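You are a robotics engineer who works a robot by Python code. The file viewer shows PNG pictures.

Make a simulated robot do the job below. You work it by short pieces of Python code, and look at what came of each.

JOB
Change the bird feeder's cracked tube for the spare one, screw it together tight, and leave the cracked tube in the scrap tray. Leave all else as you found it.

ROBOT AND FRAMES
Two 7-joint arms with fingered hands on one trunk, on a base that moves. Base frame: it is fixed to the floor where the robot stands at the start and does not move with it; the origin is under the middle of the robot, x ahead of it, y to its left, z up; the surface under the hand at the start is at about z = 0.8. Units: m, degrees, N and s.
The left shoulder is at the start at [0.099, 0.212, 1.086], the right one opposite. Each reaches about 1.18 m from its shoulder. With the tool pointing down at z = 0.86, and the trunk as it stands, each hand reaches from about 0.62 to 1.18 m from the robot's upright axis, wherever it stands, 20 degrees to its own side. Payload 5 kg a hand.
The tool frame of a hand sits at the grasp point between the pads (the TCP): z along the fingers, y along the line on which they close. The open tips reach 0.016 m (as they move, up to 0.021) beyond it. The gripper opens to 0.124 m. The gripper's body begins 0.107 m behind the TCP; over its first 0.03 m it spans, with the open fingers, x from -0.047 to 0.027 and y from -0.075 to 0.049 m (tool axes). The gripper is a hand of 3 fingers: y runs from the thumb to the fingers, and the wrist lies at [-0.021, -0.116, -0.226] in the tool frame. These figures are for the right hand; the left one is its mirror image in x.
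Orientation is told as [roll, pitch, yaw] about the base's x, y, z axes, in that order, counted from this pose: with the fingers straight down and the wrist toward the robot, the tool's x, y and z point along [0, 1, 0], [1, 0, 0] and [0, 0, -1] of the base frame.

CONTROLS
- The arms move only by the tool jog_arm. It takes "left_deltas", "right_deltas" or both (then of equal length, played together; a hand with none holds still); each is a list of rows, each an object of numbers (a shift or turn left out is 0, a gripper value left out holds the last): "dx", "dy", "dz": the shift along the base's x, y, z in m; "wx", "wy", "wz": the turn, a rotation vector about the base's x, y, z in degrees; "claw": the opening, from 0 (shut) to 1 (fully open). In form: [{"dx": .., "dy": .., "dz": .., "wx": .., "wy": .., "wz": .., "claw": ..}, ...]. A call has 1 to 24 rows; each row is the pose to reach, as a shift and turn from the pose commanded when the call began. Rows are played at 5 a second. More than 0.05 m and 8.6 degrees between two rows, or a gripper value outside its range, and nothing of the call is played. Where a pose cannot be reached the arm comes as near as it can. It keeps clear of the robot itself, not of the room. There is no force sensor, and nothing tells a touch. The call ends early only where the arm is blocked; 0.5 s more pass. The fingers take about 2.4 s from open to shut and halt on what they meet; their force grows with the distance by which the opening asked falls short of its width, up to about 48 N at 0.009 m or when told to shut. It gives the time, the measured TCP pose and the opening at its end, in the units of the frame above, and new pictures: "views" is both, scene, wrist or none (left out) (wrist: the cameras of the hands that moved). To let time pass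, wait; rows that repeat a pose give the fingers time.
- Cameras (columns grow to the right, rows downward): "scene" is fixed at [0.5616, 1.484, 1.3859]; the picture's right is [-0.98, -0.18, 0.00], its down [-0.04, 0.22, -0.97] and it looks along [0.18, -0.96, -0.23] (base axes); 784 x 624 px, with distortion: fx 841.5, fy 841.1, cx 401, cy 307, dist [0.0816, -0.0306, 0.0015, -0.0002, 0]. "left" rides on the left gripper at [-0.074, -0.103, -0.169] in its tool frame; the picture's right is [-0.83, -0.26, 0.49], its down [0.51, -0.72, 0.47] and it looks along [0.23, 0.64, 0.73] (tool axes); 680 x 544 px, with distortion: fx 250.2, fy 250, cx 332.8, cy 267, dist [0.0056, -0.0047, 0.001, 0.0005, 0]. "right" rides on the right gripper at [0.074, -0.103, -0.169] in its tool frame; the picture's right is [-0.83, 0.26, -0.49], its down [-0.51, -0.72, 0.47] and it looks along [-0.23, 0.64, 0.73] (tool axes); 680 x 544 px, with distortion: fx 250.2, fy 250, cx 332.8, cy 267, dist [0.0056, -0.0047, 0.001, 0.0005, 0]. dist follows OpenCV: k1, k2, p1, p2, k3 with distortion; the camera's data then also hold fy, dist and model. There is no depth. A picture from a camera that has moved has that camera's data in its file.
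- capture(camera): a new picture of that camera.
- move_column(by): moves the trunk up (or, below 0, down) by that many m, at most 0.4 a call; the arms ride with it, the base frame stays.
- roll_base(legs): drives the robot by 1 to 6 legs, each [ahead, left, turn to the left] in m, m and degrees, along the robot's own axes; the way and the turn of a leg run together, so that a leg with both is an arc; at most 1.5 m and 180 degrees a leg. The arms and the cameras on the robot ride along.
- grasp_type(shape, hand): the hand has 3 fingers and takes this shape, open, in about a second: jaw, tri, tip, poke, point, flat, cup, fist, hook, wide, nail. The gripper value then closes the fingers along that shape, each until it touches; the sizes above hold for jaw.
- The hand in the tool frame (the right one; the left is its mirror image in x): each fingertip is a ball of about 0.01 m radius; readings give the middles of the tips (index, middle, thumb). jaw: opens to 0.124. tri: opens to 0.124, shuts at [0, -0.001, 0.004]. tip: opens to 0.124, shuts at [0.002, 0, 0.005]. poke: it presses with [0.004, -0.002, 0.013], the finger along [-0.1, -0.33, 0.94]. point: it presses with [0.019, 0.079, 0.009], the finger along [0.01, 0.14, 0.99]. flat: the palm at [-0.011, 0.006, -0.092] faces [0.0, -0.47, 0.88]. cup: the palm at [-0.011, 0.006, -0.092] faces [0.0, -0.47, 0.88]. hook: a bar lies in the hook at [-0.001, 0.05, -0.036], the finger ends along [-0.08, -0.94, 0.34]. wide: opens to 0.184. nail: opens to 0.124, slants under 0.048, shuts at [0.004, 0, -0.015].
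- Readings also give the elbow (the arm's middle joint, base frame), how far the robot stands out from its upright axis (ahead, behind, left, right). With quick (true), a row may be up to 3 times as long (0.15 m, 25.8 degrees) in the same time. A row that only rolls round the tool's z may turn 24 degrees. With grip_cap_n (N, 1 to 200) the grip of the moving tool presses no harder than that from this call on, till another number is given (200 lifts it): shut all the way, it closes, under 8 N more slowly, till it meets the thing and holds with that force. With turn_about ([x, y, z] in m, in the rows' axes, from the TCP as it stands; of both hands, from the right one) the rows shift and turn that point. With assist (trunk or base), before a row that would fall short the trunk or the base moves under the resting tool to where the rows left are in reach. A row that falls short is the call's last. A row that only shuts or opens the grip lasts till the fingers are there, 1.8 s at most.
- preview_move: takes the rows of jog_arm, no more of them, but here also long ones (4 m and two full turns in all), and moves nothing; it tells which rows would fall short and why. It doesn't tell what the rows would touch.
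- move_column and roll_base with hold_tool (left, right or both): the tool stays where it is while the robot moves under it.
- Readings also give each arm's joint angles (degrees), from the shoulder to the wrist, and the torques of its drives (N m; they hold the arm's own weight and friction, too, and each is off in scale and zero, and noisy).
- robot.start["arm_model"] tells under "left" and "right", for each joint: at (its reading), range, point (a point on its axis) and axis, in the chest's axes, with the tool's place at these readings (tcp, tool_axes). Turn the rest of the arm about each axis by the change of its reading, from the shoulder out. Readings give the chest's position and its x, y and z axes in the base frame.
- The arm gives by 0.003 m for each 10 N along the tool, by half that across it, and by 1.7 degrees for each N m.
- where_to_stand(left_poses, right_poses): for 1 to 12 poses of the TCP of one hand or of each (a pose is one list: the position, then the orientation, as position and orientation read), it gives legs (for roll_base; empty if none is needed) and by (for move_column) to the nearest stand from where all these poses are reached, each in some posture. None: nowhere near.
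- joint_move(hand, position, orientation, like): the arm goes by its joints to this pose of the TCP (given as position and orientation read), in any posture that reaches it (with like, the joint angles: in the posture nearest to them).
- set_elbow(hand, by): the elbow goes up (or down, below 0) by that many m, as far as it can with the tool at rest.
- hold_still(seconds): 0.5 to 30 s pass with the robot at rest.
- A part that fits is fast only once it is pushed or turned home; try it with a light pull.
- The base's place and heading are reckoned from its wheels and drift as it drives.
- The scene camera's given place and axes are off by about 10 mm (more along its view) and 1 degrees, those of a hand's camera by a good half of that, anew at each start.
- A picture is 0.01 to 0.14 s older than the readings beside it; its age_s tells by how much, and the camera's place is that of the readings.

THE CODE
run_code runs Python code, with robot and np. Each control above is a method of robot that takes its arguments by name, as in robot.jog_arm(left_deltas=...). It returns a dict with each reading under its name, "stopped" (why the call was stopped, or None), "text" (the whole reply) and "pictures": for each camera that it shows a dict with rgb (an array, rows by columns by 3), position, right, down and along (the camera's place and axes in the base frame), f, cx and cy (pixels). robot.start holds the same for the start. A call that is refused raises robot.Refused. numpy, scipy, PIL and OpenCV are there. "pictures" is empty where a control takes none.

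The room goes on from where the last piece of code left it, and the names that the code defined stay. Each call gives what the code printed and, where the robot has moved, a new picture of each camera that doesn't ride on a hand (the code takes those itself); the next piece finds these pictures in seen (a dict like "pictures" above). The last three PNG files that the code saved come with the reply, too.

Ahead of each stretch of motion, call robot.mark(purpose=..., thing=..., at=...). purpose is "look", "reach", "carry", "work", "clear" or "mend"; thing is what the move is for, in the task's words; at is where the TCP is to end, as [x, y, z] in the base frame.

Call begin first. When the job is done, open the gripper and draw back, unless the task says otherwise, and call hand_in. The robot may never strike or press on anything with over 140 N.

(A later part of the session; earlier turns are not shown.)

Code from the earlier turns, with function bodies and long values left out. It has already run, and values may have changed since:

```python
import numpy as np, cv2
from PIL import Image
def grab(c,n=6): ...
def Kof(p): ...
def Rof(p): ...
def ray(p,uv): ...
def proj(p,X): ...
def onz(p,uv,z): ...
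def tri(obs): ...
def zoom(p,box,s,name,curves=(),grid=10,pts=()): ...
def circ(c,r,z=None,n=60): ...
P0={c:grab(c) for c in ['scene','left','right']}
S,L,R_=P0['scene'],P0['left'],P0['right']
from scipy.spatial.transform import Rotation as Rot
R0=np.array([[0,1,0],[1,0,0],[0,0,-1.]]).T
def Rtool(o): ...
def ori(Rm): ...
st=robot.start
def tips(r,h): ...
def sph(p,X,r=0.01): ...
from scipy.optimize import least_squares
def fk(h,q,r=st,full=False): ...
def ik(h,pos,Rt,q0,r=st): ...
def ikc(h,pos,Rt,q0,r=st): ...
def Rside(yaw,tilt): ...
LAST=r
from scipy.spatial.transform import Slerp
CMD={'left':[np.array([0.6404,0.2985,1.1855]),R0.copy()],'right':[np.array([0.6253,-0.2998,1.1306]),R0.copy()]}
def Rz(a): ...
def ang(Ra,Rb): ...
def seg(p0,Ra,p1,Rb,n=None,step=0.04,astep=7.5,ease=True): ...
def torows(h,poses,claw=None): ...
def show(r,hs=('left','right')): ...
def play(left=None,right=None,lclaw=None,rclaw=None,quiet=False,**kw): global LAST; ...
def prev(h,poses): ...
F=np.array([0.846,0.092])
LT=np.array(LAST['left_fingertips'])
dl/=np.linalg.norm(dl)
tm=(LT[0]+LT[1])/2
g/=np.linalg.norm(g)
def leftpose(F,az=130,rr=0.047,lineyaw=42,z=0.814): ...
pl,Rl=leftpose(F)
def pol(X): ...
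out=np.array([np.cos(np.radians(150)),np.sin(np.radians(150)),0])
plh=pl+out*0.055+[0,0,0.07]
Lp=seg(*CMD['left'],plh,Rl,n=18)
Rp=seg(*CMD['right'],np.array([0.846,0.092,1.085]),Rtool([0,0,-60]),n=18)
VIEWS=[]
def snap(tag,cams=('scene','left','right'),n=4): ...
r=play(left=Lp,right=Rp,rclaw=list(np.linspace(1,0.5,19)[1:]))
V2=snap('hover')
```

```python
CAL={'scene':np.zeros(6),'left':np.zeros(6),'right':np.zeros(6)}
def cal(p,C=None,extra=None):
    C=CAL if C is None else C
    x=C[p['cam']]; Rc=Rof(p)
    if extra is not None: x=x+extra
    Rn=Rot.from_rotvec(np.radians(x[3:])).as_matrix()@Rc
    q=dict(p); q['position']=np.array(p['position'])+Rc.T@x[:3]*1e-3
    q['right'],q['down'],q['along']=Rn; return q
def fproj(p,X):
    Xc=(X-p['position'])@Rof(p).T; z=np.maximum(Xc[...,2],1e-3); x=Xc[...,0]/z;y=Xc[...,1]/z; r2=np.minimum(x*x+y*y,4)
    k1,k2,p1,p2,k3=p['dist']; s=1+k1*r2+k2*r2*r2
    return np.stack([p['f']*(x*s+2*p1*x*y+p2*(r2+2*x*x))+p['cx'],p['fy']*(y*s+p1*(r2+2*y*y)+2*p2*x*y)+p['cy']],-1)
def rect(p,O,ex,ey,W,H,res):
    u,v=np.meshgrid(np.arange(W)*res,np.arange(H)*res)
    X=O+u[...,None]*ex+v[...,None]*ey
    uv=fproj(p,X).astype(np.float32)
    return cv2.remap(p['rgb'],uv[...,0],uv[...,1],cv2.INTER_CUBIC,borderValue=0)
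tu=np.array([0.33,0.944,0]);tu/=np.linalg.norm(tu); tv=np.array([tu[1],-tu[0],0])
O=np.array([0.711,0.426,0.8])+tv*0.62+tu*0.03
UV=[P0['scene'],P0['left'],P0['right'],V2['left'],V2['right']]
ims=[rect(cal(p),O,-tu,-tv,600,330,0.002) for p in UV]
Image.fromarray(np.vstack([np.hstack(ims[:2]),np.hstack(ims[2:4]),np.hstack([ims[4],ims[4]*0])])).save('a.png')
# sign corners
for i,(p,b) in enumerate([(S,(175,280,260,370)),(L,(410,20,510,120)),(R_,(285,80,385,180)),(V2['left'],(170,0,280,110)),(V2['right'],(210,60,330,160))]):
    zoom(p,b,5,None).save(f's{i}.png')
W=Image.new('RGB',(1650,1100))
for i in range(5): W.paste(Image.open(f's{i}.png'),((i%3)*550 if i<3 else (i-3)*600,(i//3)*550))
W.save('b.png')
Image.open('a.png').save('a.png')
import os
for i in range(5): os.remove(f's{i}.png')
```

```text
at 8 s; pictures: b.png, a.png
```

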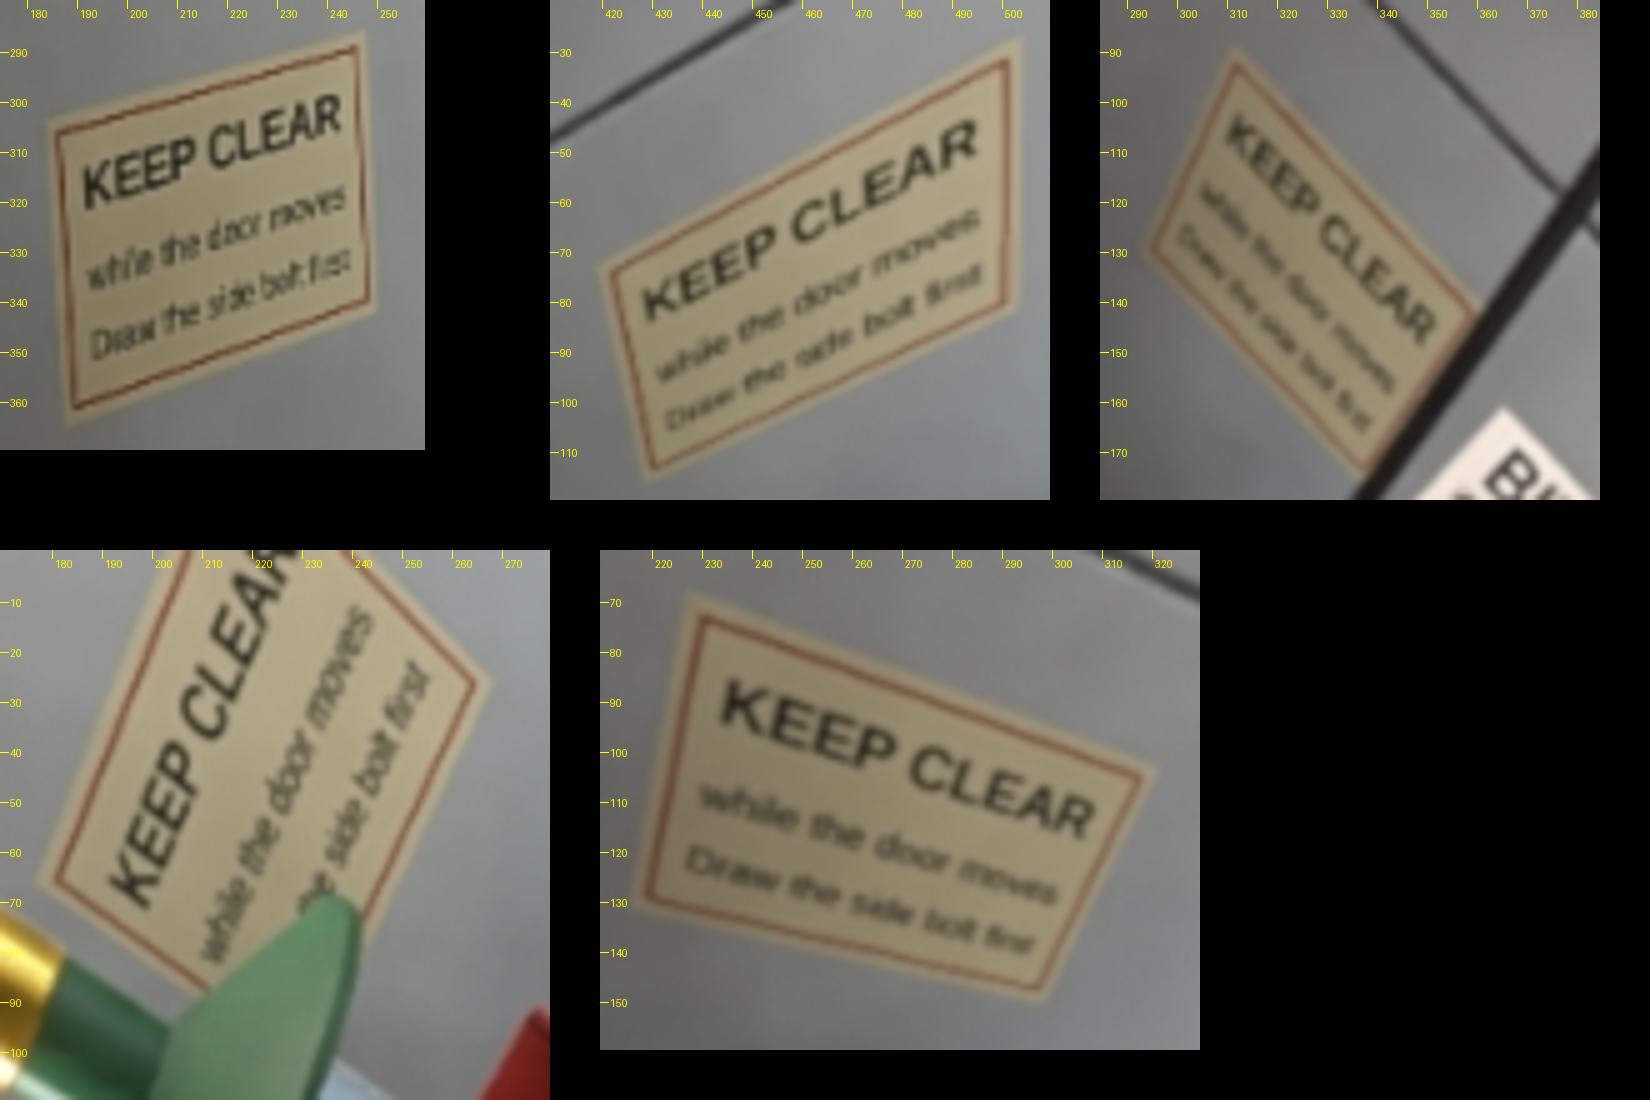

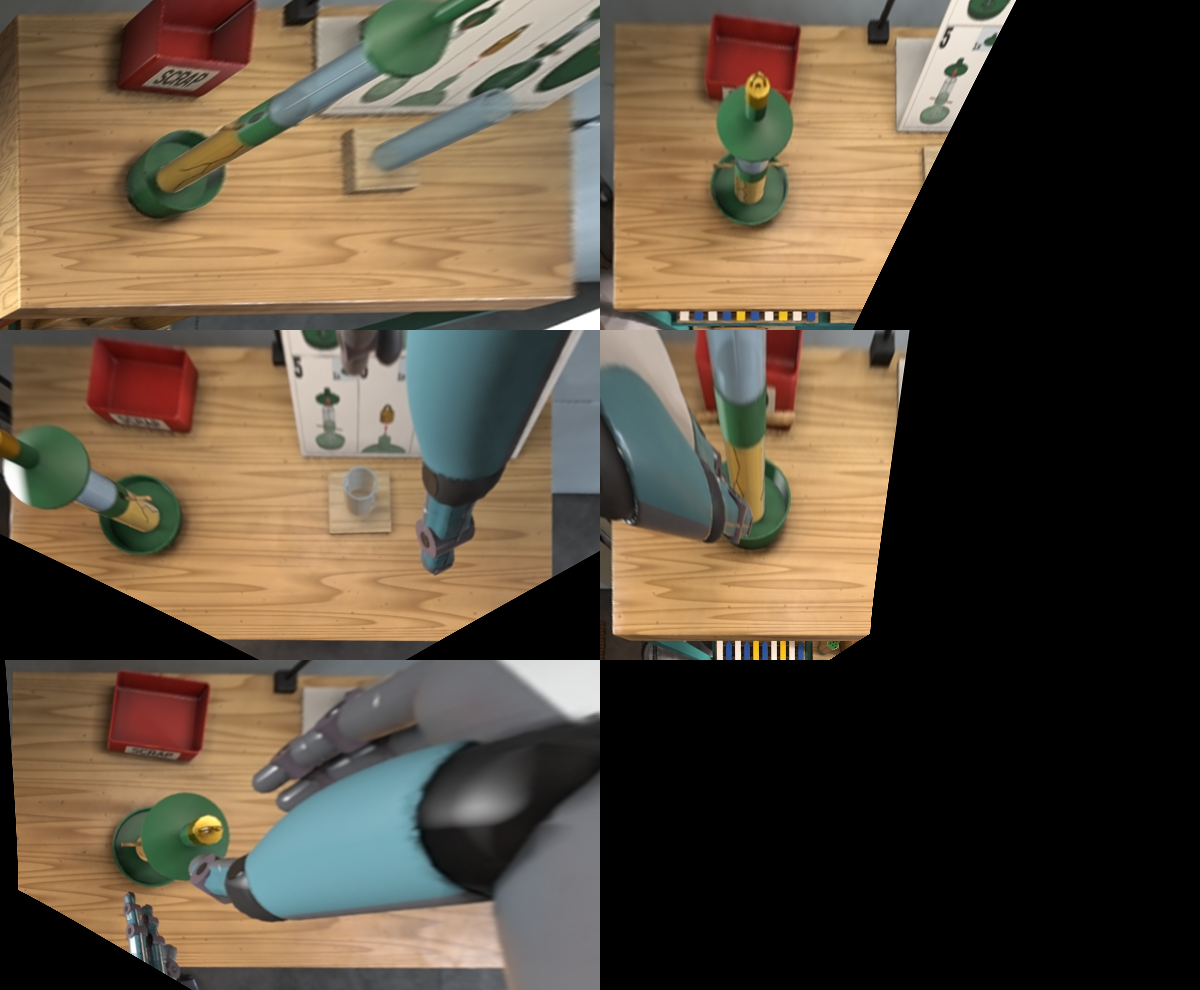

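```python
iS,iL0,iR0,iL2,iR2=range(5)
MP=[ {0:(185.7,306.1),1:(421.7,74.1),2:(311.7,92.1),3:(180.7,65.3),4:(230.3,73.1)},
 {0:(245.9,288.7),1:(500.9,31.5),4:(317.7,105.1)},
 {0:(248.3,339.3),1:(500.9,80.3),3:(264.7,26.3),4:(296.9,147.5)},
 {0:(189.3,361.3),1:(430.1,113.5),2:(295.1,129.1),4:(219.3,128.9)},
 {0:(385,324),1:(451.2,188.3),2:(101.5,70.5),3:(158.8,82.8),4:(302.8,331.8)},
 {0:(345.5,258),2:(365.5,162),4:(405.5,153.3)},
 {0:(404.5,382),2:(272,264),1:(607.5,167)},
 {0:(465.5,344.3),2:(290,313.7)},
 {0:(403,390),1:(495.5,226.3),2:(142.5,179.5)},
 {0:(436,544),1:(358.5,371.5),3:(281.8,452.7)},
 {0:(131,462),1:(355,195.5),2:(186,85),4:(13.8,190.3)}]
MPW=[0.4]*4+[0.8]*3+[0.7,1.0,1.5,1.5]
ZT=0.8; EXT={}
def calv(i): return cal(UV[i],extra=EXT.get(i))
def fray(p,uv):
    x=cv2.undistortPoints(np.array(uv,float).reshape(-1,1,2),Kof(p),np.array(p['dist'],float))[:,0]
    return np.c_[x,np.ones(len(x))]
def BA(PM=(),KN=(),verbose=True):
    global ZT
    hv=[i for i,p in enumerate(UV) if p['cam']!='scene']
    X0=np.array([tri([(calv(i),uv) for i,uv in m.items()])[0] for m in MP])
    x0=np.r_[CAL['scene'],CAL['left'],CAL['right'],(ZT-0.8)*1000,np.concatenate([EXT.get(i,np.zeros(6)) for i in hv]),X0.ravel()*1000]
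    def un(x):
        C={'scene':x[0:6],'left':x[6:12],'right':x[12:18]}; E={i:x[19+6*k:25+6*k] for k,i in enumerate(hv)}
        return C,0.8+x[18]/1000,E,x[19+6*len(hv):].reshape(-1,3)/1000
    def f(x,parts=False):
        C,zt,E,X=un(x); V=[cal(p,C,E.get(i)) for i,p in enumerate(UV)]
        pr=[C['scene']/[10,10,15,1,1,1],C['left']/[5,5,5,.6,.6,.6],C['right']/[5,5,5,.6,.6,.6],[x[18]/5]]+[E[i]/[.5,.5,.5,.1,.1,.1] for i in hv]
        mp=[(fproj(V[i],X[k])-uv)/MPW[k] for k,m in enumerate(MP) for i,uv in m.items()]
        kn=[(fproj(V[i],np.array(Xk))-uv)/s for i,Xk,uv,s in KN]
        pm=[]
        for (i,j,ri,rj,Wt) in PM:
            a=ri@Rof(V[i]); b=rj@Rof(V[j])
            A=V[i]['position']+a*((zt-V[i]['position'][2])/a[:,2])[:,None]; B=V[j]['position']+b*((zt-V[j]['position'][2])/b[:,2])[:,None]
            pm.append(np.einsum('nij,nj->ni',Wt,(A-B)[:,:2]*1000).ravel())
        if parts: return pr,mp,kn,pm
        return np.concatenate(pr+mp+kn+pm)
    s=least_squares(f,x0,loss='soft_l1',f_scale=2.0)
    C,ZT,E,X=un(s.x); CAL.update({k:v.copy() for k,v in C.items()}); EXT.update(E)
    cov=np.linalg.inv(s.jac.T@s.jac); sd=np.sqrt(np.diag(cov))
    pr,mp,kn,pm=f(s.x,True)
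    if verbose:
        for k,c in enumerate(CAL): print(c,CAL[c].round(2),'+-',sd[6*k:6*k+6].round(2))
        print('ZT',round(ZT,4),sd[18].round(1),'rms mp',np.sqrt(np.mean(np.square(mp))).round(2),'kn',np.round(kn,1).tolist(),'pm',[(len(a)//2,np.median(np.abs(a)).round(2)) for a in pm])
        print('nut top',X[4],sd[19+6*len(hv)+12:][:3].round(1),'spare',X[7])
        print('ext',{i:E[i].round(2).tolist() for i in hv})
    return X
X=BA()
from scipy.ndimage import gaussian_filter as gf, binary_erosion
RES=0.001; RW,RH=1150,590; O2=np.array([0.711,0.426,0.8])+tv*0.585-tu*0.0
def woodrect(i):
    o=O2.copy();o[2]=ZT
    im=rect(calv(i),o,-tu,-tv,RW,RH,RES)
    hsv=cv2.cvtColor(im,cv2.COLOR_RGB2HSV)
    m=(hsv[...,0]>=9)&(hsv[...,0]<=19)&(hsv[...,1]>70)&(hsv[...,2]>90)
    m=cv2.morphologyEx(m.astype(np.uint8),cv2.MORPH_CLOSE,np.ones((5,5)))>0
    m[:10]=0;m[-15:]=0;m[:,:12]=0;m[:,1060:]=0;m[220:390,610:790]=0
    gimg=np.log(im[...,1].astype(np.float32)+5)
    return (gf(gimg,1.6)-gf(gimg,7)).astype(np.float32),binary_erosion(m,iterations=8)
def match(pairs,sr=8,hw=28):
    Wd={i:woodrect(i) for i in set(sum(pairs,()))}; PM=[]
    for i,j in pairs:
        (a,ma),(b,mb)=Wd[i],Wd[j]; A=[];B=[];Ws=[]
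        for v in range(hw+sr,RH-hw-sr,40):
            for u in range(hw+sr,RW-hw-sr,40):
                if not(ma[v-hw:v+hw+1,u-hw:u+hw+1].all() and mb[v-hw:v+hw+1,u-hw:u+hw+1].all()): continue
                c=cv2.matchTemplate(b[v-hw-sr:v+hw+sr+1,u-hw-sr:u+hw+sr+1],a[v-hw:v+hw+1,u-hw:u+hw+1],cv2.TM_CCOEFF_NORMED)
                y,x=np.unravel_index(c.argmax(),c.shape)
                if c[y,x]<0.7 or min(x,y)<1 or max(x,y)>2*sr-1: continue
                gr=np.array([c[y,x+1]-c[y,x-1],c[y+1,x]-c[y-1,x]])/2
                Hs=-np.array([[c[y,x+1]+c[y,x-1]-2*c[y,x],(c[y+1,x+1]+c[y-1,x-1]-c[y+1,x-1]-c[y-1,x+1])/4],[0,c[y+1,x]+c[y-1,x]-2*c[y,x]]]);Hs[1,0]=Hs[0,1]
                w,E=np.linalg.eigh(Hs)
                if w[0]<=1e-4: continue
                d=np.clip(np.linalg.solve(Hs,gr),-1.5,1.5)+[x-sr,y-sr]
                o=O2.copy();o[2]=ZT
                A.append(o-tu*u*RES-tv*v*RES);B.append(o-tu*(u+d[0])*RES-tv*(v+d[1])*RES)
                sig=np.sqrt(0.25**2+0.06*(1.03-c[y,x])/w)
                Ws.append((E/sig).T@np.array([-tu[:2],-tv[:2]]))
        if len(A)>=3:
            vi,vj=calv(i),calv(j)
            PM.append((i,j,(np.array(A)-vi['position'])@Rof(vi).T,(np.array(B)-vj['position'])@Rof(vj).T,np.array(Ws)))
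    return PM
import itertools
pairs=list(itertools.combinations(range(5),2))
for it in range(2):
    PM=match(pairs,sr=8 if it==0 else 4); X=BA(PM)
```

```text
scene [-15.09  -4.82  18.36   0.36  -0.56  -0.67] +- [7.79 6.11 7.9  0.23 0.26 0.26]
left [-0.33 -3.6  -4.17 -0.59 -0.57  0.63] +- [3.   2.6  3.56 0.25 0.18 0.2 ]
right [ 4.16  0.55  5.88 -0.3  -0.3   0.57] +- [2.75 2.52 3.84 0.25 0.23 0.24]
ZT 0.8 5.0 rms mp 0.36 kn [] pm []
nut top [0.8511 0.0837 1.0213] [1.8 2.2 3.7] spare [ 0.7485 -0.3213  0.8739]
ext {1: [-0.12, -0.02, 0.02, -0.03, 0.04, 0.04], 2: [0.01, -0.01, 0.06, -0.02, -0.02, 0.03], 3: [0.12, -0.02, -0.06, 0.01, -0.05, -0.02], 4: [0.03, 0.02, -0.01, 0.01, 0.01, -0.02]}
scene [-13.16  -2.61  18.73   0.36  -0.49  -0.27] +- [3.6  2.54 3.15 0.02 0.11 0.03]
left [ 2.53 -4.87 -2.87 -0.27 -0.51  0.6 ] +- [1.46 1.1  2.71 0.1  0.09 0.11]
right [ 3.55  2.49 11.3  -0.4  -0.1   0.66] +- [1.8  1.09 2.4  0.09 0.09 0.11]
ZT 0.7999 2.5 rms mp 0.51 kn [] pm [(60, np.float64(0.2)), (52, np.float64(0.22)), (32, np.float64(0.3)), (24, np.float64(0.32)), (44, np.float64(0.16)), (47, np.float64(0.23)), (36, np.float64(0.25)), (25, np.float64(0.2)), (14, np.float64(0.34)), (4, np.float64(0.22))]
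nut top [0.851  0.0828 1.018 ] [1.2 0.9 2.6] spare [ 0.7482 -0.32    0.8733]
ext {1: [-0.0, -0.14, -0.09, 0.0, 0.07, 0.1], 2: [0.09, -0.22, -0.21, -0.04, 0.0, -0.01], 3: [0.03, 0.09, 0.06, -0.01, -0.09, -0.08], 4: [-0.06, 0.25, 0.29, 0.03, -0.0, 0.03]}
scene [-12.59  -2.57  19.22   0.34  -0.48  -0.25] +- [3.57 2.54 3.1  0.02 0.11 0.03]
left [ 2.58 -5.23 -3.21 -0.25 -0.51  0.63] +- [1.45 1.06 2.73 0.1  0.09 0.11]
right [ 4.    2.47 11.24 -0.41 -0.09  0.71] +- [1.81 1.07 2.41 0.09 0.09 0.11]
ZT 0.8003 2.5 rms mp 0.5 kn [] pm [(60, np.float64(0.2)), (52, np.float64(0.2)), (32, np.float64(0.12)), (34, np.float64(0.22)), (45, np.float64(0.14)), (54, np.float64(0.16)), (36, np.float64(0.22)), (37, np.float64(0.16)), (16, np.float64(0.31)), (12, np.float64(0.23))]
nut top [0.8508 0.0826 1.0183] [1.2 0.9 2.6] spare [ 0.7482 -0.3205  0.8737]
ext {1: [-0.04, -0.15, -0.07, 0.01, 0.05, 0.1], 2: [0.17, -0.26, -0.3, -0.03, 0.0, -0.01], 3: [0.07, 0.1, 0.04, -0.02, -0.07, -0.08], 4: [-0.13, 0.29, 0.39, 0.02, -0.0, 0.03]}
at 8 s; pictures: none, as the robot has not moved
```

```python
def multi(items,name,cols=2):
    ims=[zoom(*a[:3],None,**(a[3] if len(a)>3 else {})) for a in items]
    w=max(i.width for i in ims);h=max(i.height for i in ims)
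    W=Image.new('RGB',(w*min(cols,len(ims)),h*((len(ims)+cols-1)//cols)))
    for k,i in enumerate(ims): W.paste(i,((k%cols)*w,(k//cols)*h))
    W.save(name)
TL,TR=tips(LAST,'left'),tips(LAST,'right')
s2,l2,r2=cal(V2['scene']),calv(3),calv(4)
multi([(s2,(355,255,425,325),10,dict(curves=[sph(s2,X) for X in TR])),(s2,(400,365,490,435),8,dict(curves=[sph(s2,X) for X in TL])),
 (l2,(10,0,120,100),7,dict(curves=[sph(l2,X) for X in TR])),(r2,(215,425,335,535),6,dict(curves=[sph(r2,X) for X in TL]))],'a.png')
multi([(r2,(285,245,395,405),7,dict(curves=[sph(r2,X) for X in TR]))],'b.png')
for p,T in ((s2,TR),(s2,TL),(l2,TR),(r2,TL),(r2,TR)): print(proj(p,T).round(1).tolist())
```

```text
[[375.0, 286.7], [387.0, 285.9], [394.6, 295.2]]
[[433.9, 412.1], [415.8, 413.5], [472.4, 401.3]]
[[83.0, 12.6], [85.7, -11.1], [40.1, 70.3]]
[[264.7, 457.0], [237.6, 450.9], [307.5, 503.3]]
[[335.6, 279.6], [355.4, 292.0], [313.5, 373.4]]
at 8 s; pictures: a.png, b.png
```

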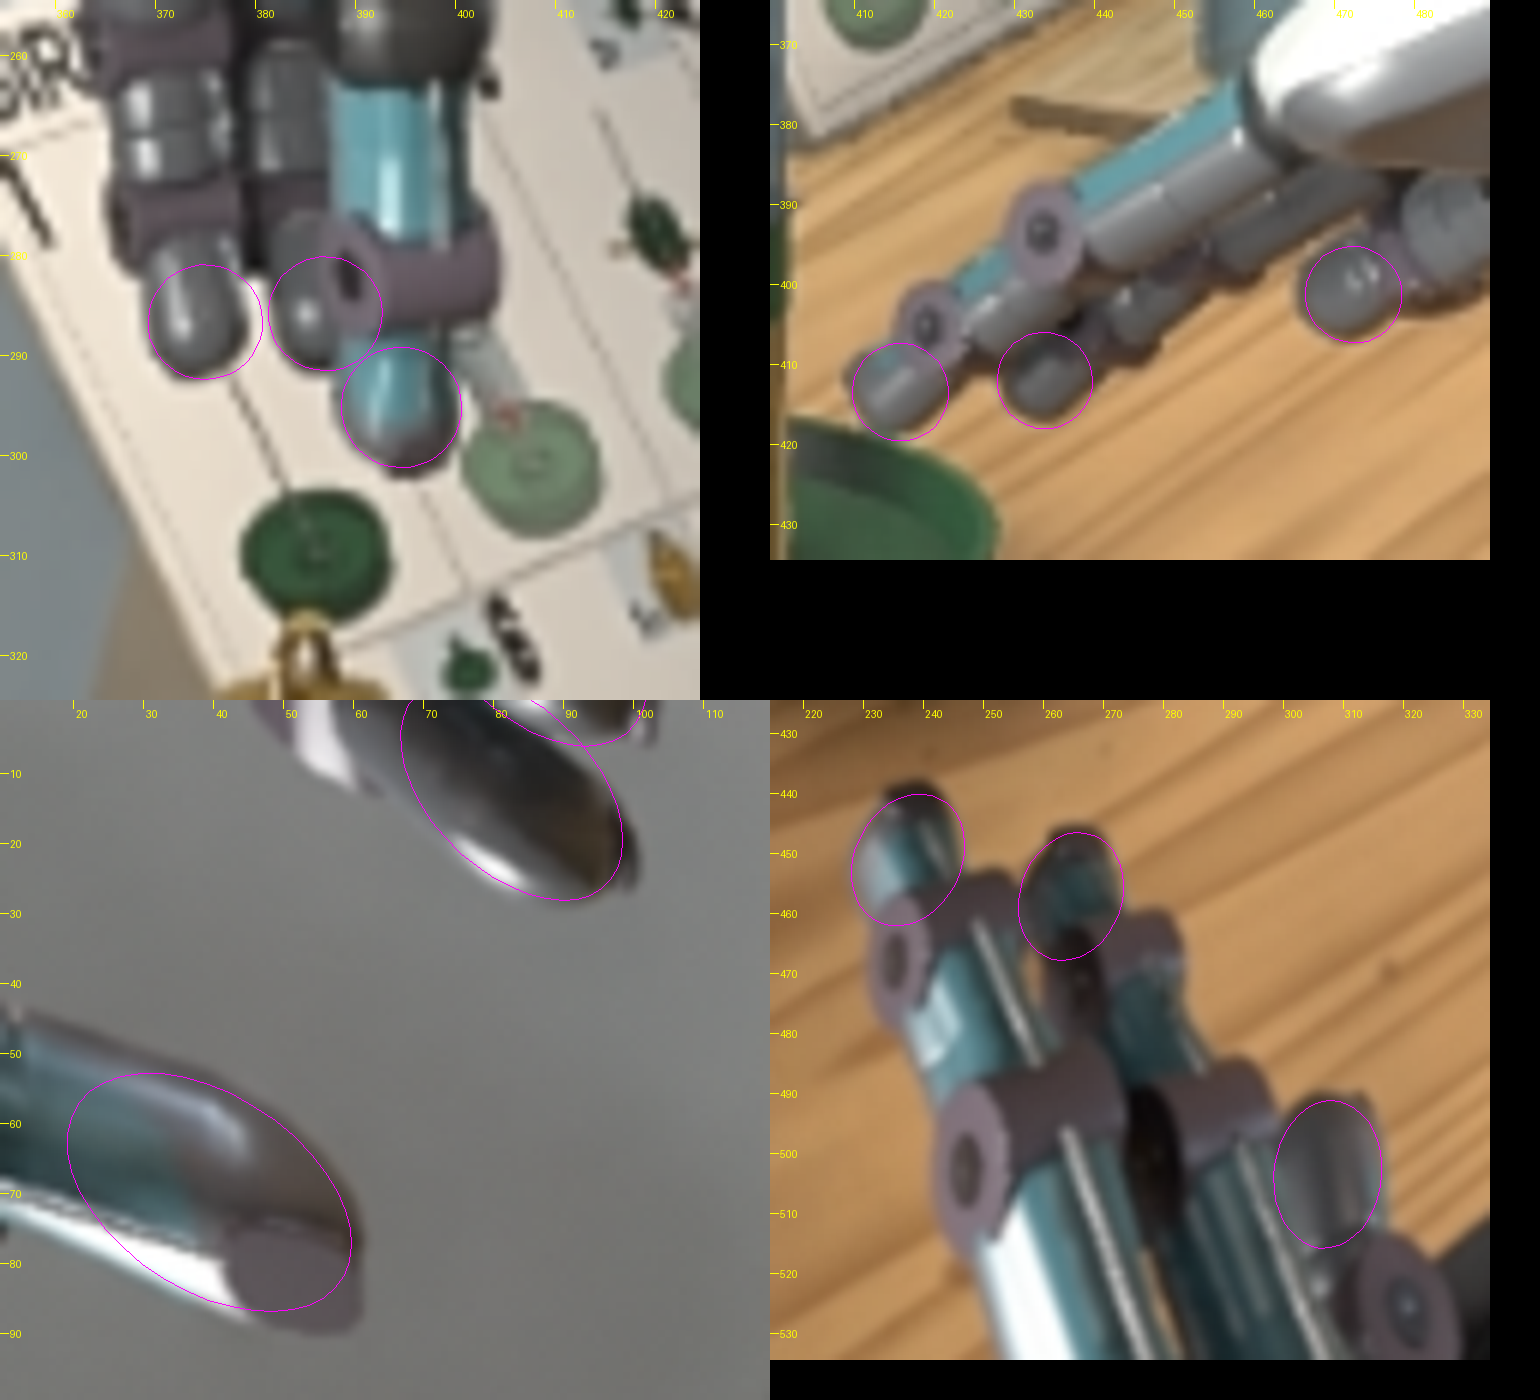

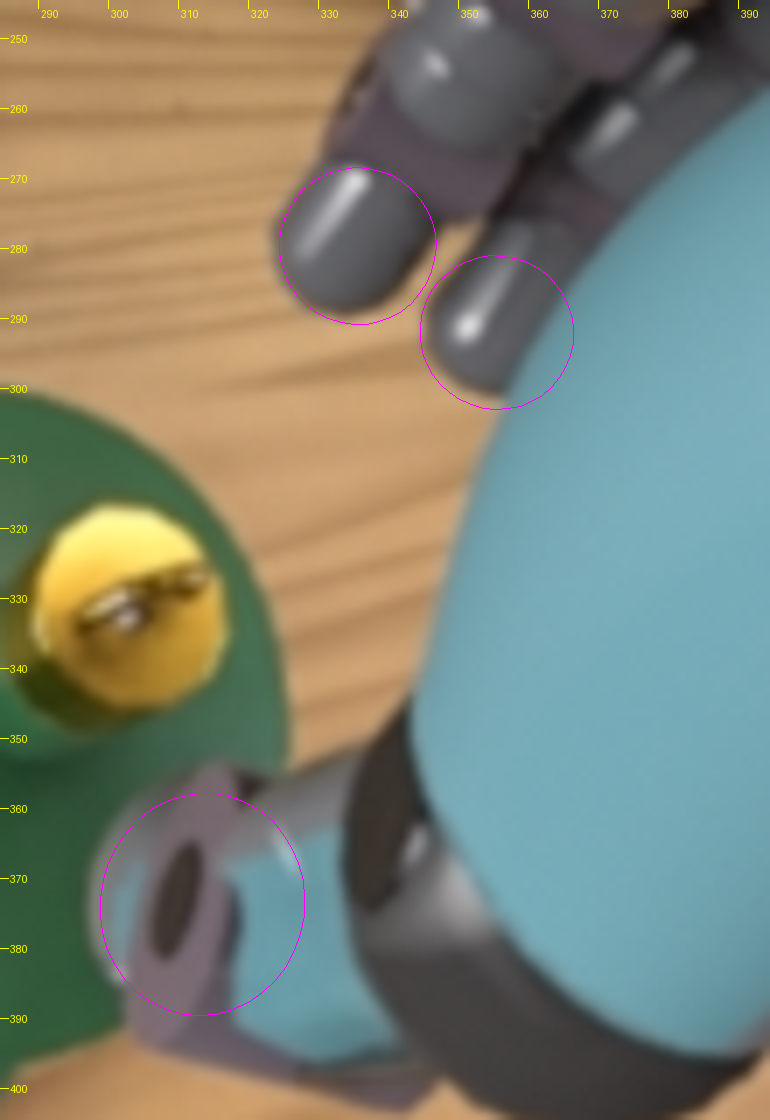

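```python
KN=[(0,TR[0],(374.1,287.1),.5),(0,TR[1],(386,286.3),.6),(0,TR[2],(394.1,295.6),.5),(0,TL[0],(433.4,412.4),.6),(0,TL[1],(415.3,413.5),.6),(0,TL[2],(471.8,400.9),.6),
 (4,TR[0],(333.6,279.2),1.),(4,TR[1],(355,291.3),1.),(4,TR[2],(312.8,373.4),1.5),(4,TL[0],(264.2,456.5),1.),(4,TL[1],(237.2,450.5),1.),(3,TR[0],(83,12.6),1.5),(3,TR[2],(40.6,70.5),1.5)]
X=BA(PM,KN)
F=X[4][:2].copy()
MODEL=dict(dishb=(0.064,0.8),dishrim=(0.075,0.818),t0=(0.0275,0.806),t1=(0.028,0.870),ring=(0.028,0.892),roof=(0.054,0.961),neck0=(0.0135,0.98),nut0=(0.014,1.0),nut1=(0.014,1.018))
def mcurves(F,M=None): return [circ(F,r,z) for r,z in (M or MODEL).values()]
s2,l2,r2=cal(V2['scene']),calv(3),calv(4)
zoom(calv(0),(335,305,440,465),8,'a.png',curves=mcurves(F))
zoom(l2,(130,55,365,225),6,'l.png',curves=mcurves(F))
zoom(r2,(190,290,335,430),8,'r.png',curves=mcurves(F))
```

```text
scene [-11.02  -2.79  18.73   0.34  -0.45  -0.24] +- [2.16 0.6  1.87 0.02 0.08 0.02]
left [ 2.96 -5.07 -4.16 -0.23 -0.51  0.65] +- [0.63 0.6  0.64 0.09 0.09 0.1 ]
right [ 4.63  2.99 10.8  -0.42 -0.07  0.73] +- [0.58 0.51 0.69 0.09 0.08 0.1 ]
ZT 0.8005 0.4 rms mp 0.5 kn [[0.9, -0.5], [0.9, -0.4], [0.0, -0.4], [-0.1, -0.3], [-0.1, 0.2], [0.1, 0.9], [1.2, -0.1], [-0.4, 0.2], [-0.2, -0.6], [-0.1, 0.0], [-0.2, -0.2], [0.3, 0.5], [0.1, 0.4]] pm [(60, np.float64(0.21)), (52, np.float64(0.2)), (32, np.float64(0.11)), (34, np.float64(0.21)), (45, np.float64(0.14)), (54, np.float64(0.15)), (36, np.float64(0.22)), (37, np.float64(0.16)), (16, np.float64(0.3)), (12, np.float64(0.24))]
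nut top [0.85   0.0824 1.0185] [0.6 0.6 0.6] spare [ 0.7475 -0.3209  0.8739]
ext {1: [-0.12, 0.01, -0.13, 0.01, 0.06, 0.1], 2: [0.05, -0.22, -0.47, -0.03, 0.01, -0.01], 3: [0.15, -0.05, 0.09, -0.02, -0.08, -0.08], 4: [-0.01, 0.25, 0.58, 0.01, -0.01, 0.03]}
at 8 s; pictures: a.png, l.png, r.png
```

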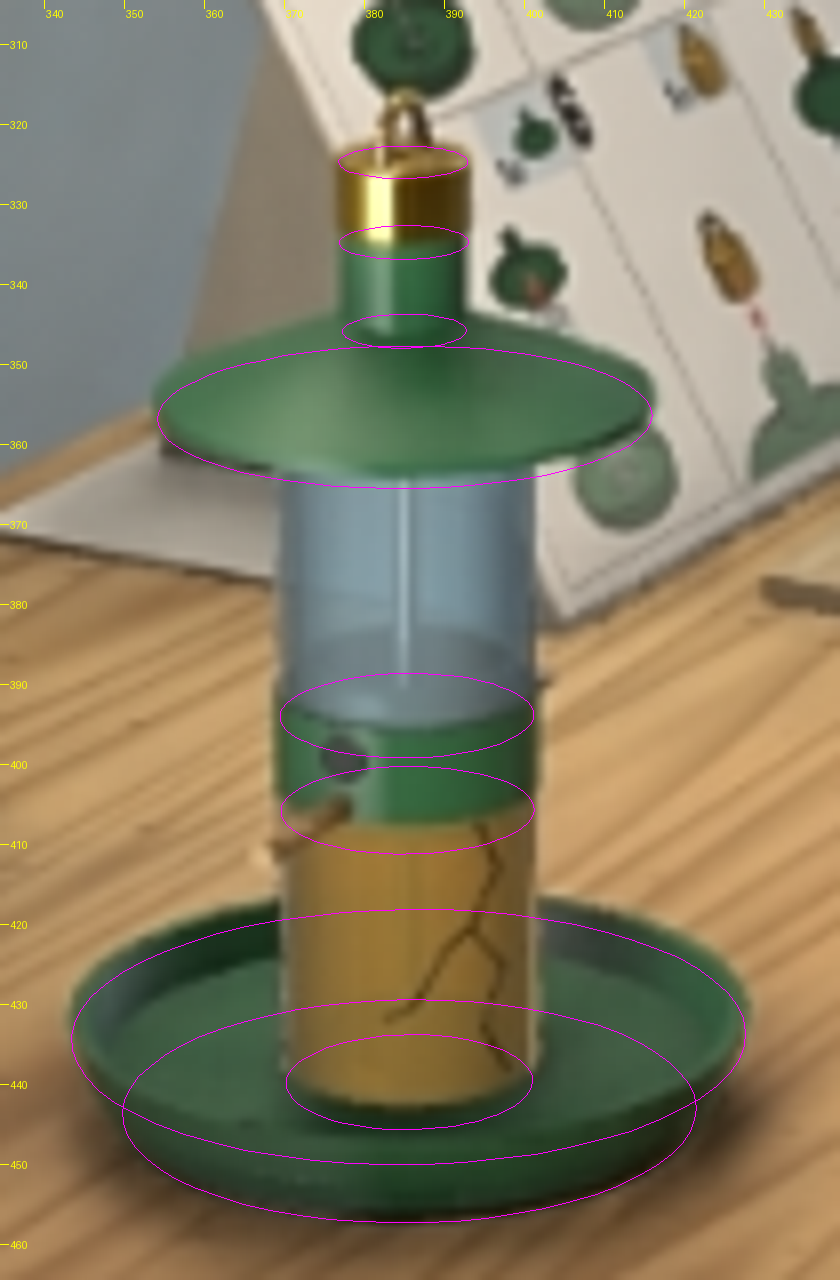

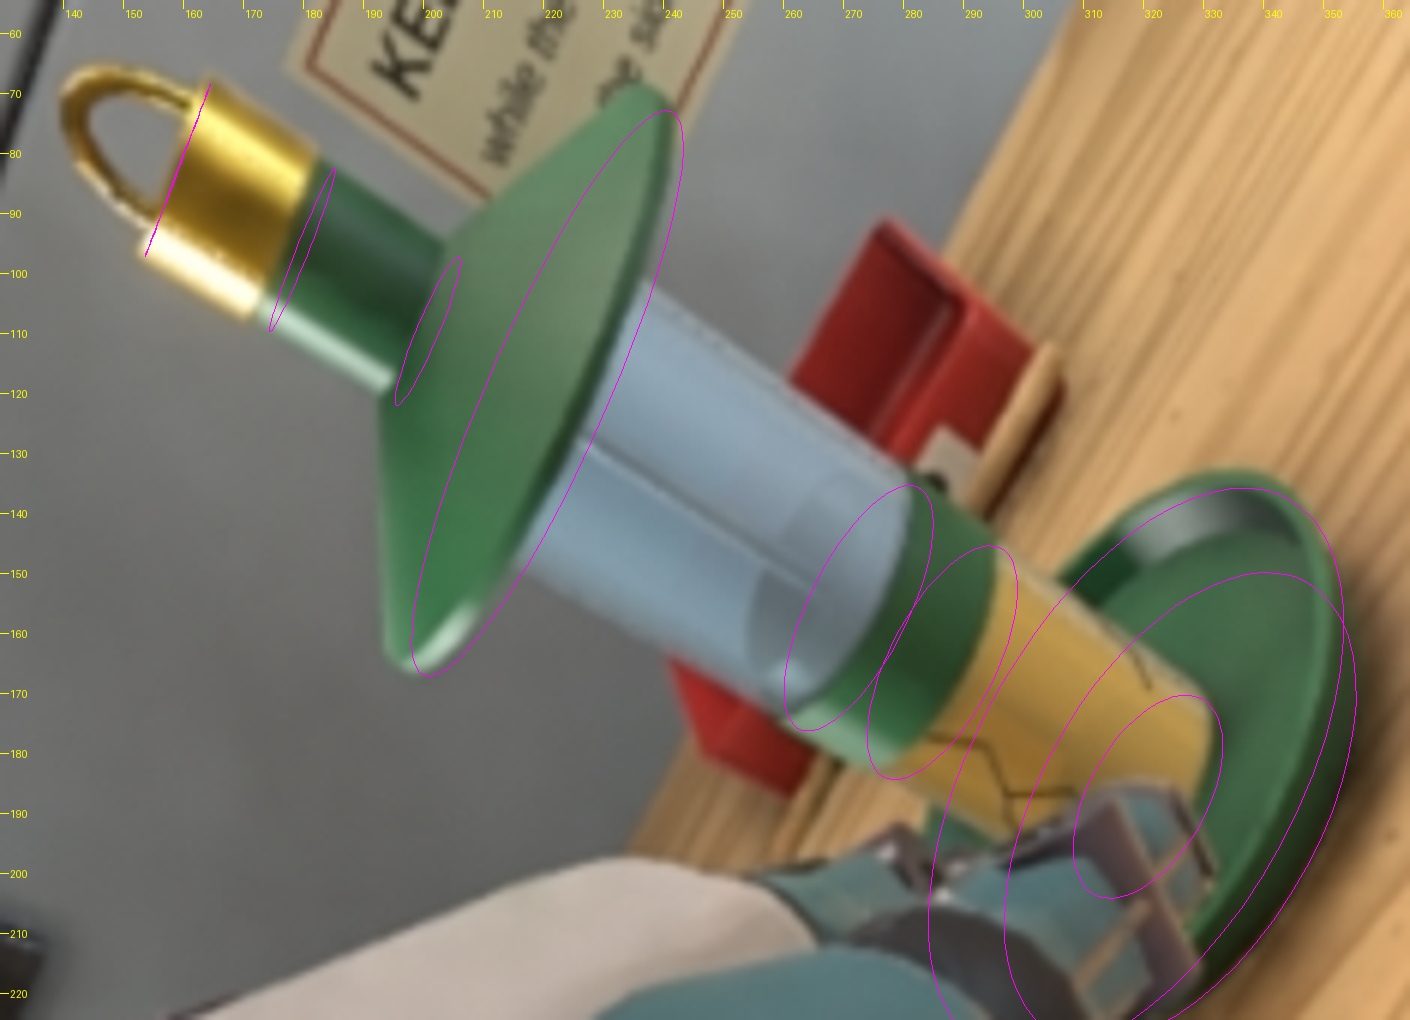

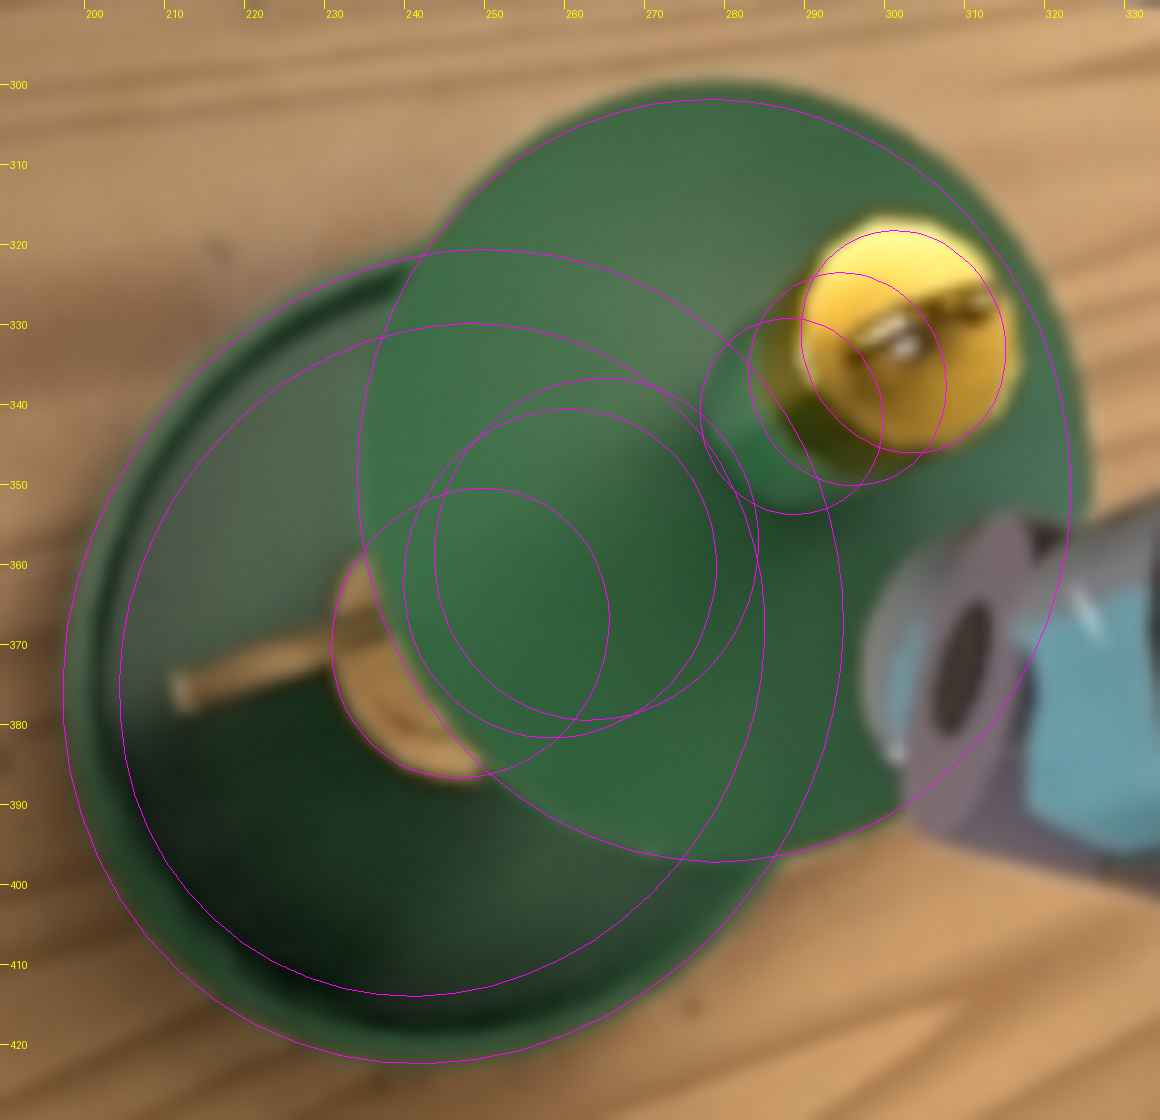

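```python
F=np.array([0.8502,0.0822])
MODEL=dict(dishb=(0.064,0.8005),dishrim=(0.075,0.823),floor=(0.064,0.811),t0=(0.0285,0.811),t1=(0.029,0.877),ring=(0.029,0.899),roof=(0.055,0.965),neck0=(0.0138,0.983),nut0=(0.0148,1.003),nut1=(0.0148,1.019))
zoom(calv(0),(335,305,440,465),8,'a.png',curves=mcurves(F))
zoom(l2,(130,55,365,225),6,'l.png',curves=mcurves(F))
zoom(calv(2),(45,50,180,220),7,'r.png',curves=mcurves(F))
```

```text
at 8 s; pictures: a.png, l.png, r.png
```

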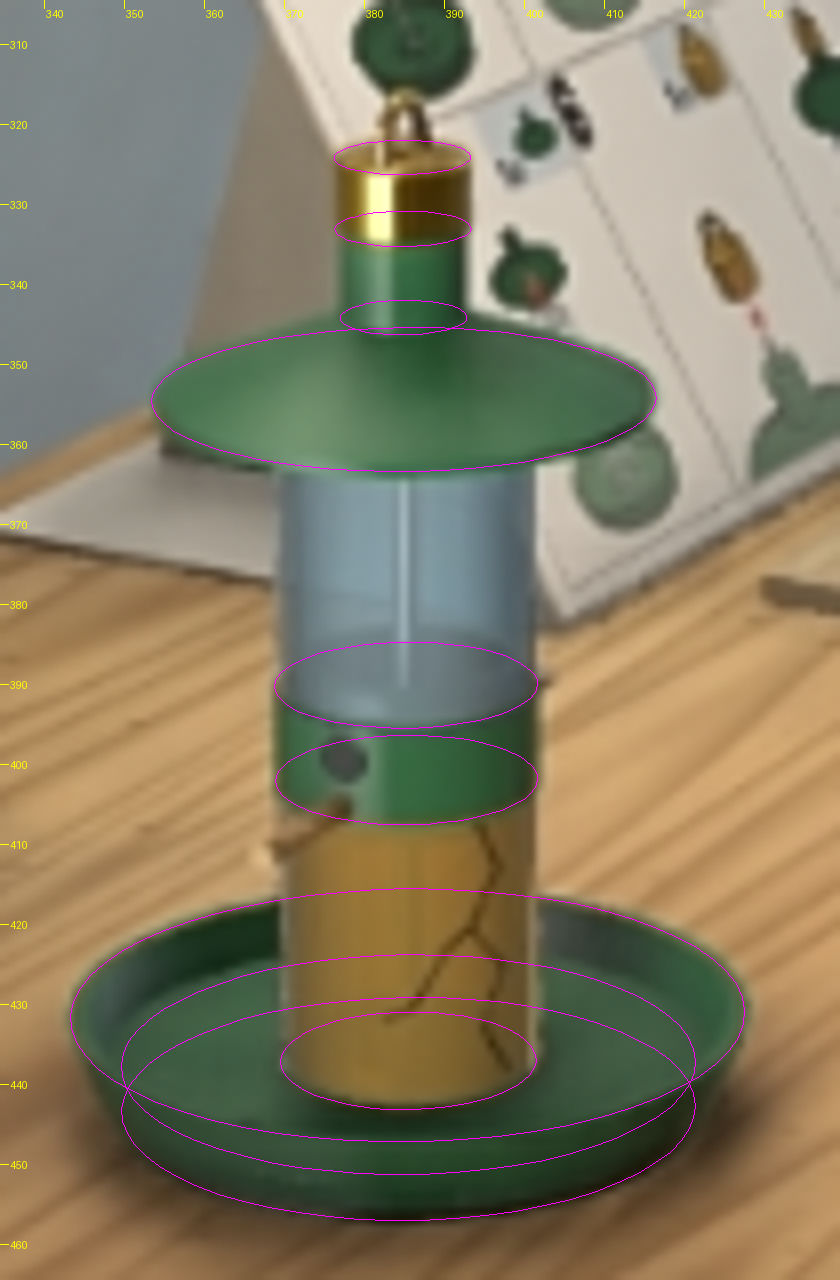

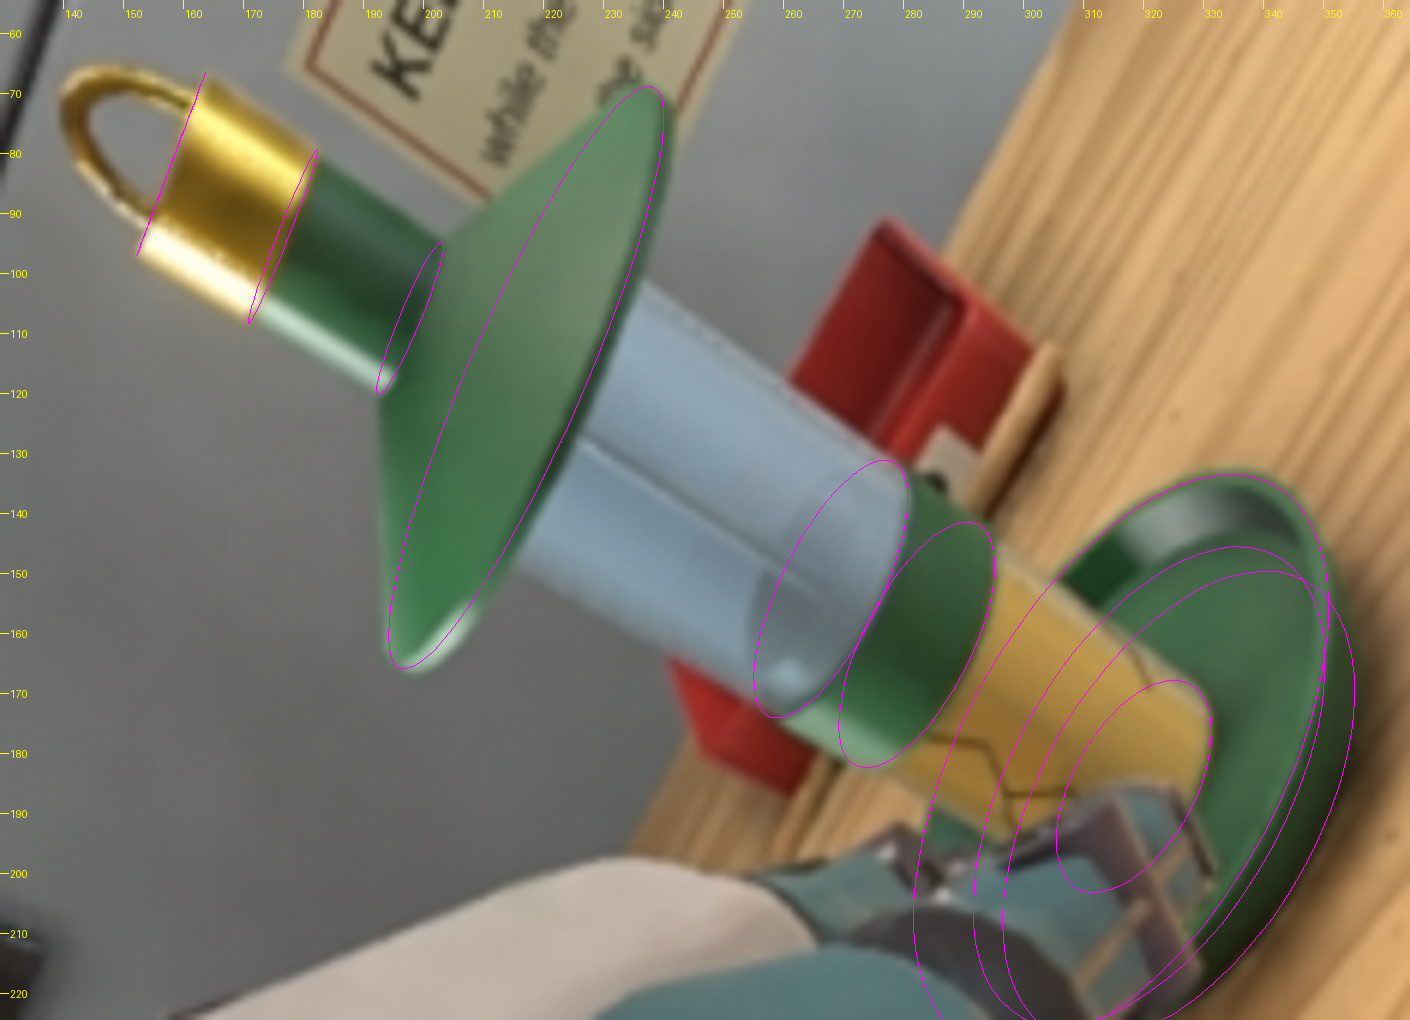

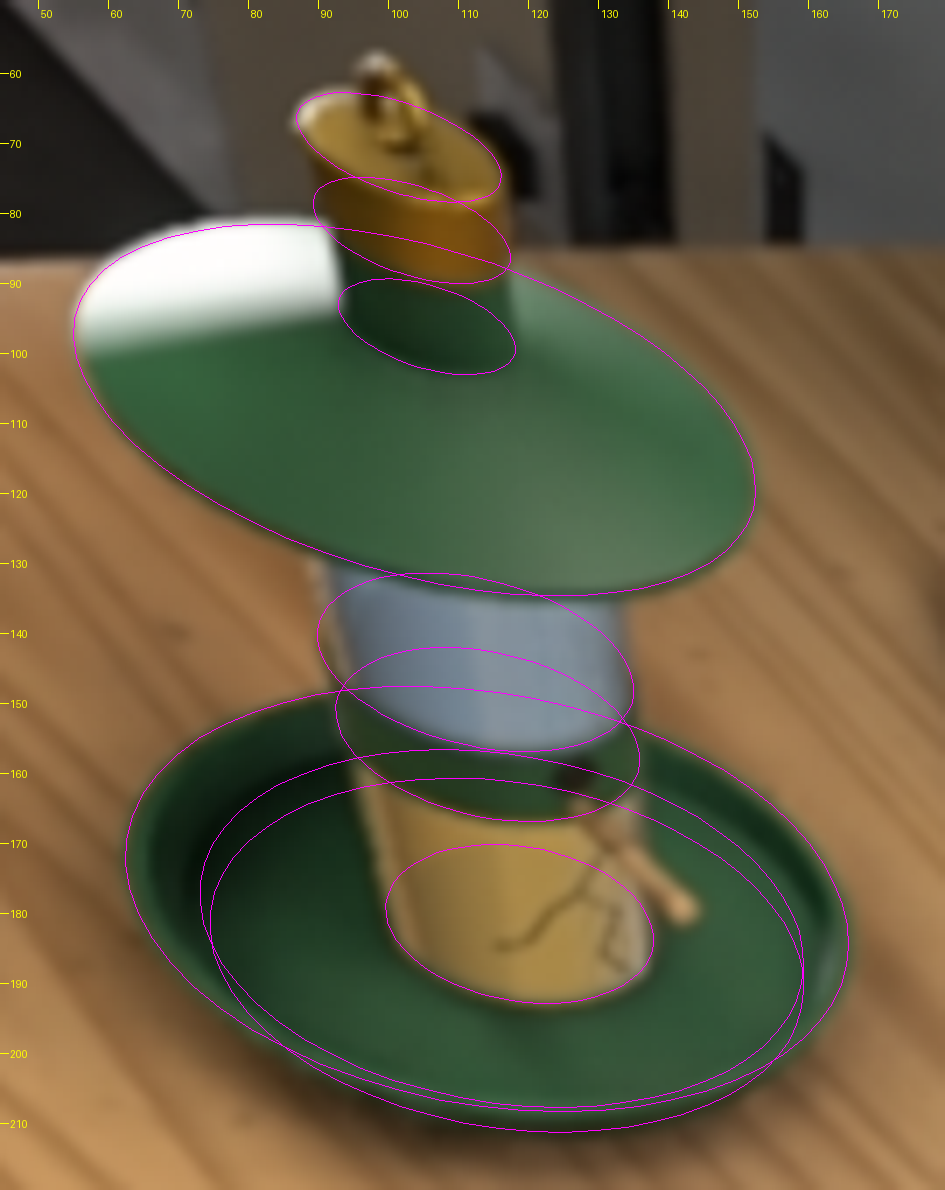

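```python
LT=np.array(LAST['left_fingertips']); dl=LT[1]-LT[0]; dl/=np.linalg.norm(dl); tm=(LT[0]+LT[1])/2
g=np.array([-0.27,0.10,0.955]); g-=dl*(g@dl); g/=np.linalg.norm(g)
pl,Rl=leftpose(F,az=130,rr=0.046,lineyaw=41,z=0.8205)
print(pl,ori(Rl))
for nm,x in [('idx',LT[0]),('mid',LT[1]),('thumb',LT[2]),('wrist',[0.021,-0.116,-0.226]),('cam',[-0.074,-0.103,-0.169]),('knuckle',[0,0.04,-0.1])]: print(nm,pol(pl+Rl@np.array(x)))
def bez(pts,Ra,Rb,n,ease='both',rend=1.0):
    pts=[np.array(p,float) for p in pts]; sl=Slerp([0,1],Rot.from_matrix([Ra,Rb])); out=[]
    for i in range(1,n+1):
        s=i/n; t={'both':s*s*(3-2*s),'out':1-(1-s)**2,'in':s*s,'no':s}[ease]
        P=pts
        while len(P)>1: P=[a*(1-t)+b*t for a,b in zip(P[:-1],P[1:])]
        out.append((P[0],sl(min(1,t/rend)).as_matrix()))
    return out
NO=np.array([-0.003,0.0015,0])   # nut axis in the tool frame
def nutpose(yaw,z,c=None):
    c=F if c is None else c
    Rm=Rtool([0,0,yaw]); return np.array([c[0],c[1],z])-Rm@NO,Rm
Lp=bez([CMD['left'][0],pl+[0,0,0.028],pl+[0,0,-0.003]],CMD['left'][1],Rl,10,rend=0.6)
for p,Rm in Lp: print([pol(p+Rm@t) for t in LT[:2]])
pn,Rn=nutpose(-72,1.017)
Rp=bez([CMD['right'][0],pn+[0,0,0.04],pn],CMD['right'][1],Rn,10,rend=0.7)
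prev('left',Lp);prev('right',Rp+[nutpose(y,1.017) for y in (-40,0,30,48)])
```

```text
[0.711  0.1835 0.8096] [ 13.0187   6.8103 -28.1507]
idx (np.float64(0.049), 151, np.float64(0.82))
mid (np.float64(0.049), 110, np.float64(0.82))
thumb (np.float64(0.104), 174, np.float64(0.846))
wrist (np.float64(0.259), 153, np.float64(1.047))
cam (np.float64(0.27), 171, np.float64(0.969))
knuckle (np.float64(0.119), 151, np.float64(0.902))
[(np.float64(0.107), 147, np.float64(0.883)), (np.float64(0.1), 129, np.float64(0.886))]
[(np.float64(0.098), 148, np.float64(0.878)), (np.float64(0.092), 127, np.float64(0.881))]
[(np.float64(0.087), 148, np.float64(0.87)), (np.float64(0.081), 125, np.float64(0.872))]
[(np.float64(0.074), 148, np.float64(0.86)), (np.float64(0.071), 121, np.float64(0.862))]
[(np.float64(0.064), 148, np.float64(0.85)), (np.float64(0.062), 117, np.float64(0.85))]
[(np.float64(0.056), 148, np.float64(0.84)), (np.float64(0.056), 113, np.float64(0.84))]
[(np.float64(0.052), 150, np.float64(0.831)), (np.float64(0.052), 111, np.float64(0.831))]
[(np.float64(0.049), 150, np.float64(0.824)), (np.float64(0.05), 110, np.float64(0.824))]
[(np.float64(0.049), 151, np.float64(0.819)), (np.float64(0.049), 110, np.float64(0.819))]
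[(np.float64(0.049), 151, np.float64(0.818)), (np.float64(0.049), 110, np.float64(0.818))]
every row is in reach
left fingertips at the last pose, as now bent (base frame): [[0.808, 0.107, 0.818], [0.833, 0.129, 0.817], [0.747, 0.094, 0.843]]
every row is in reach
right fingertips at the last pose, as now bent (base frame): [[0.868, 0.119, 1.013], [0.886, 0.104, 1.013], [0.82, 0.053, 1.014]]
at 8 s; pictures: scene
```

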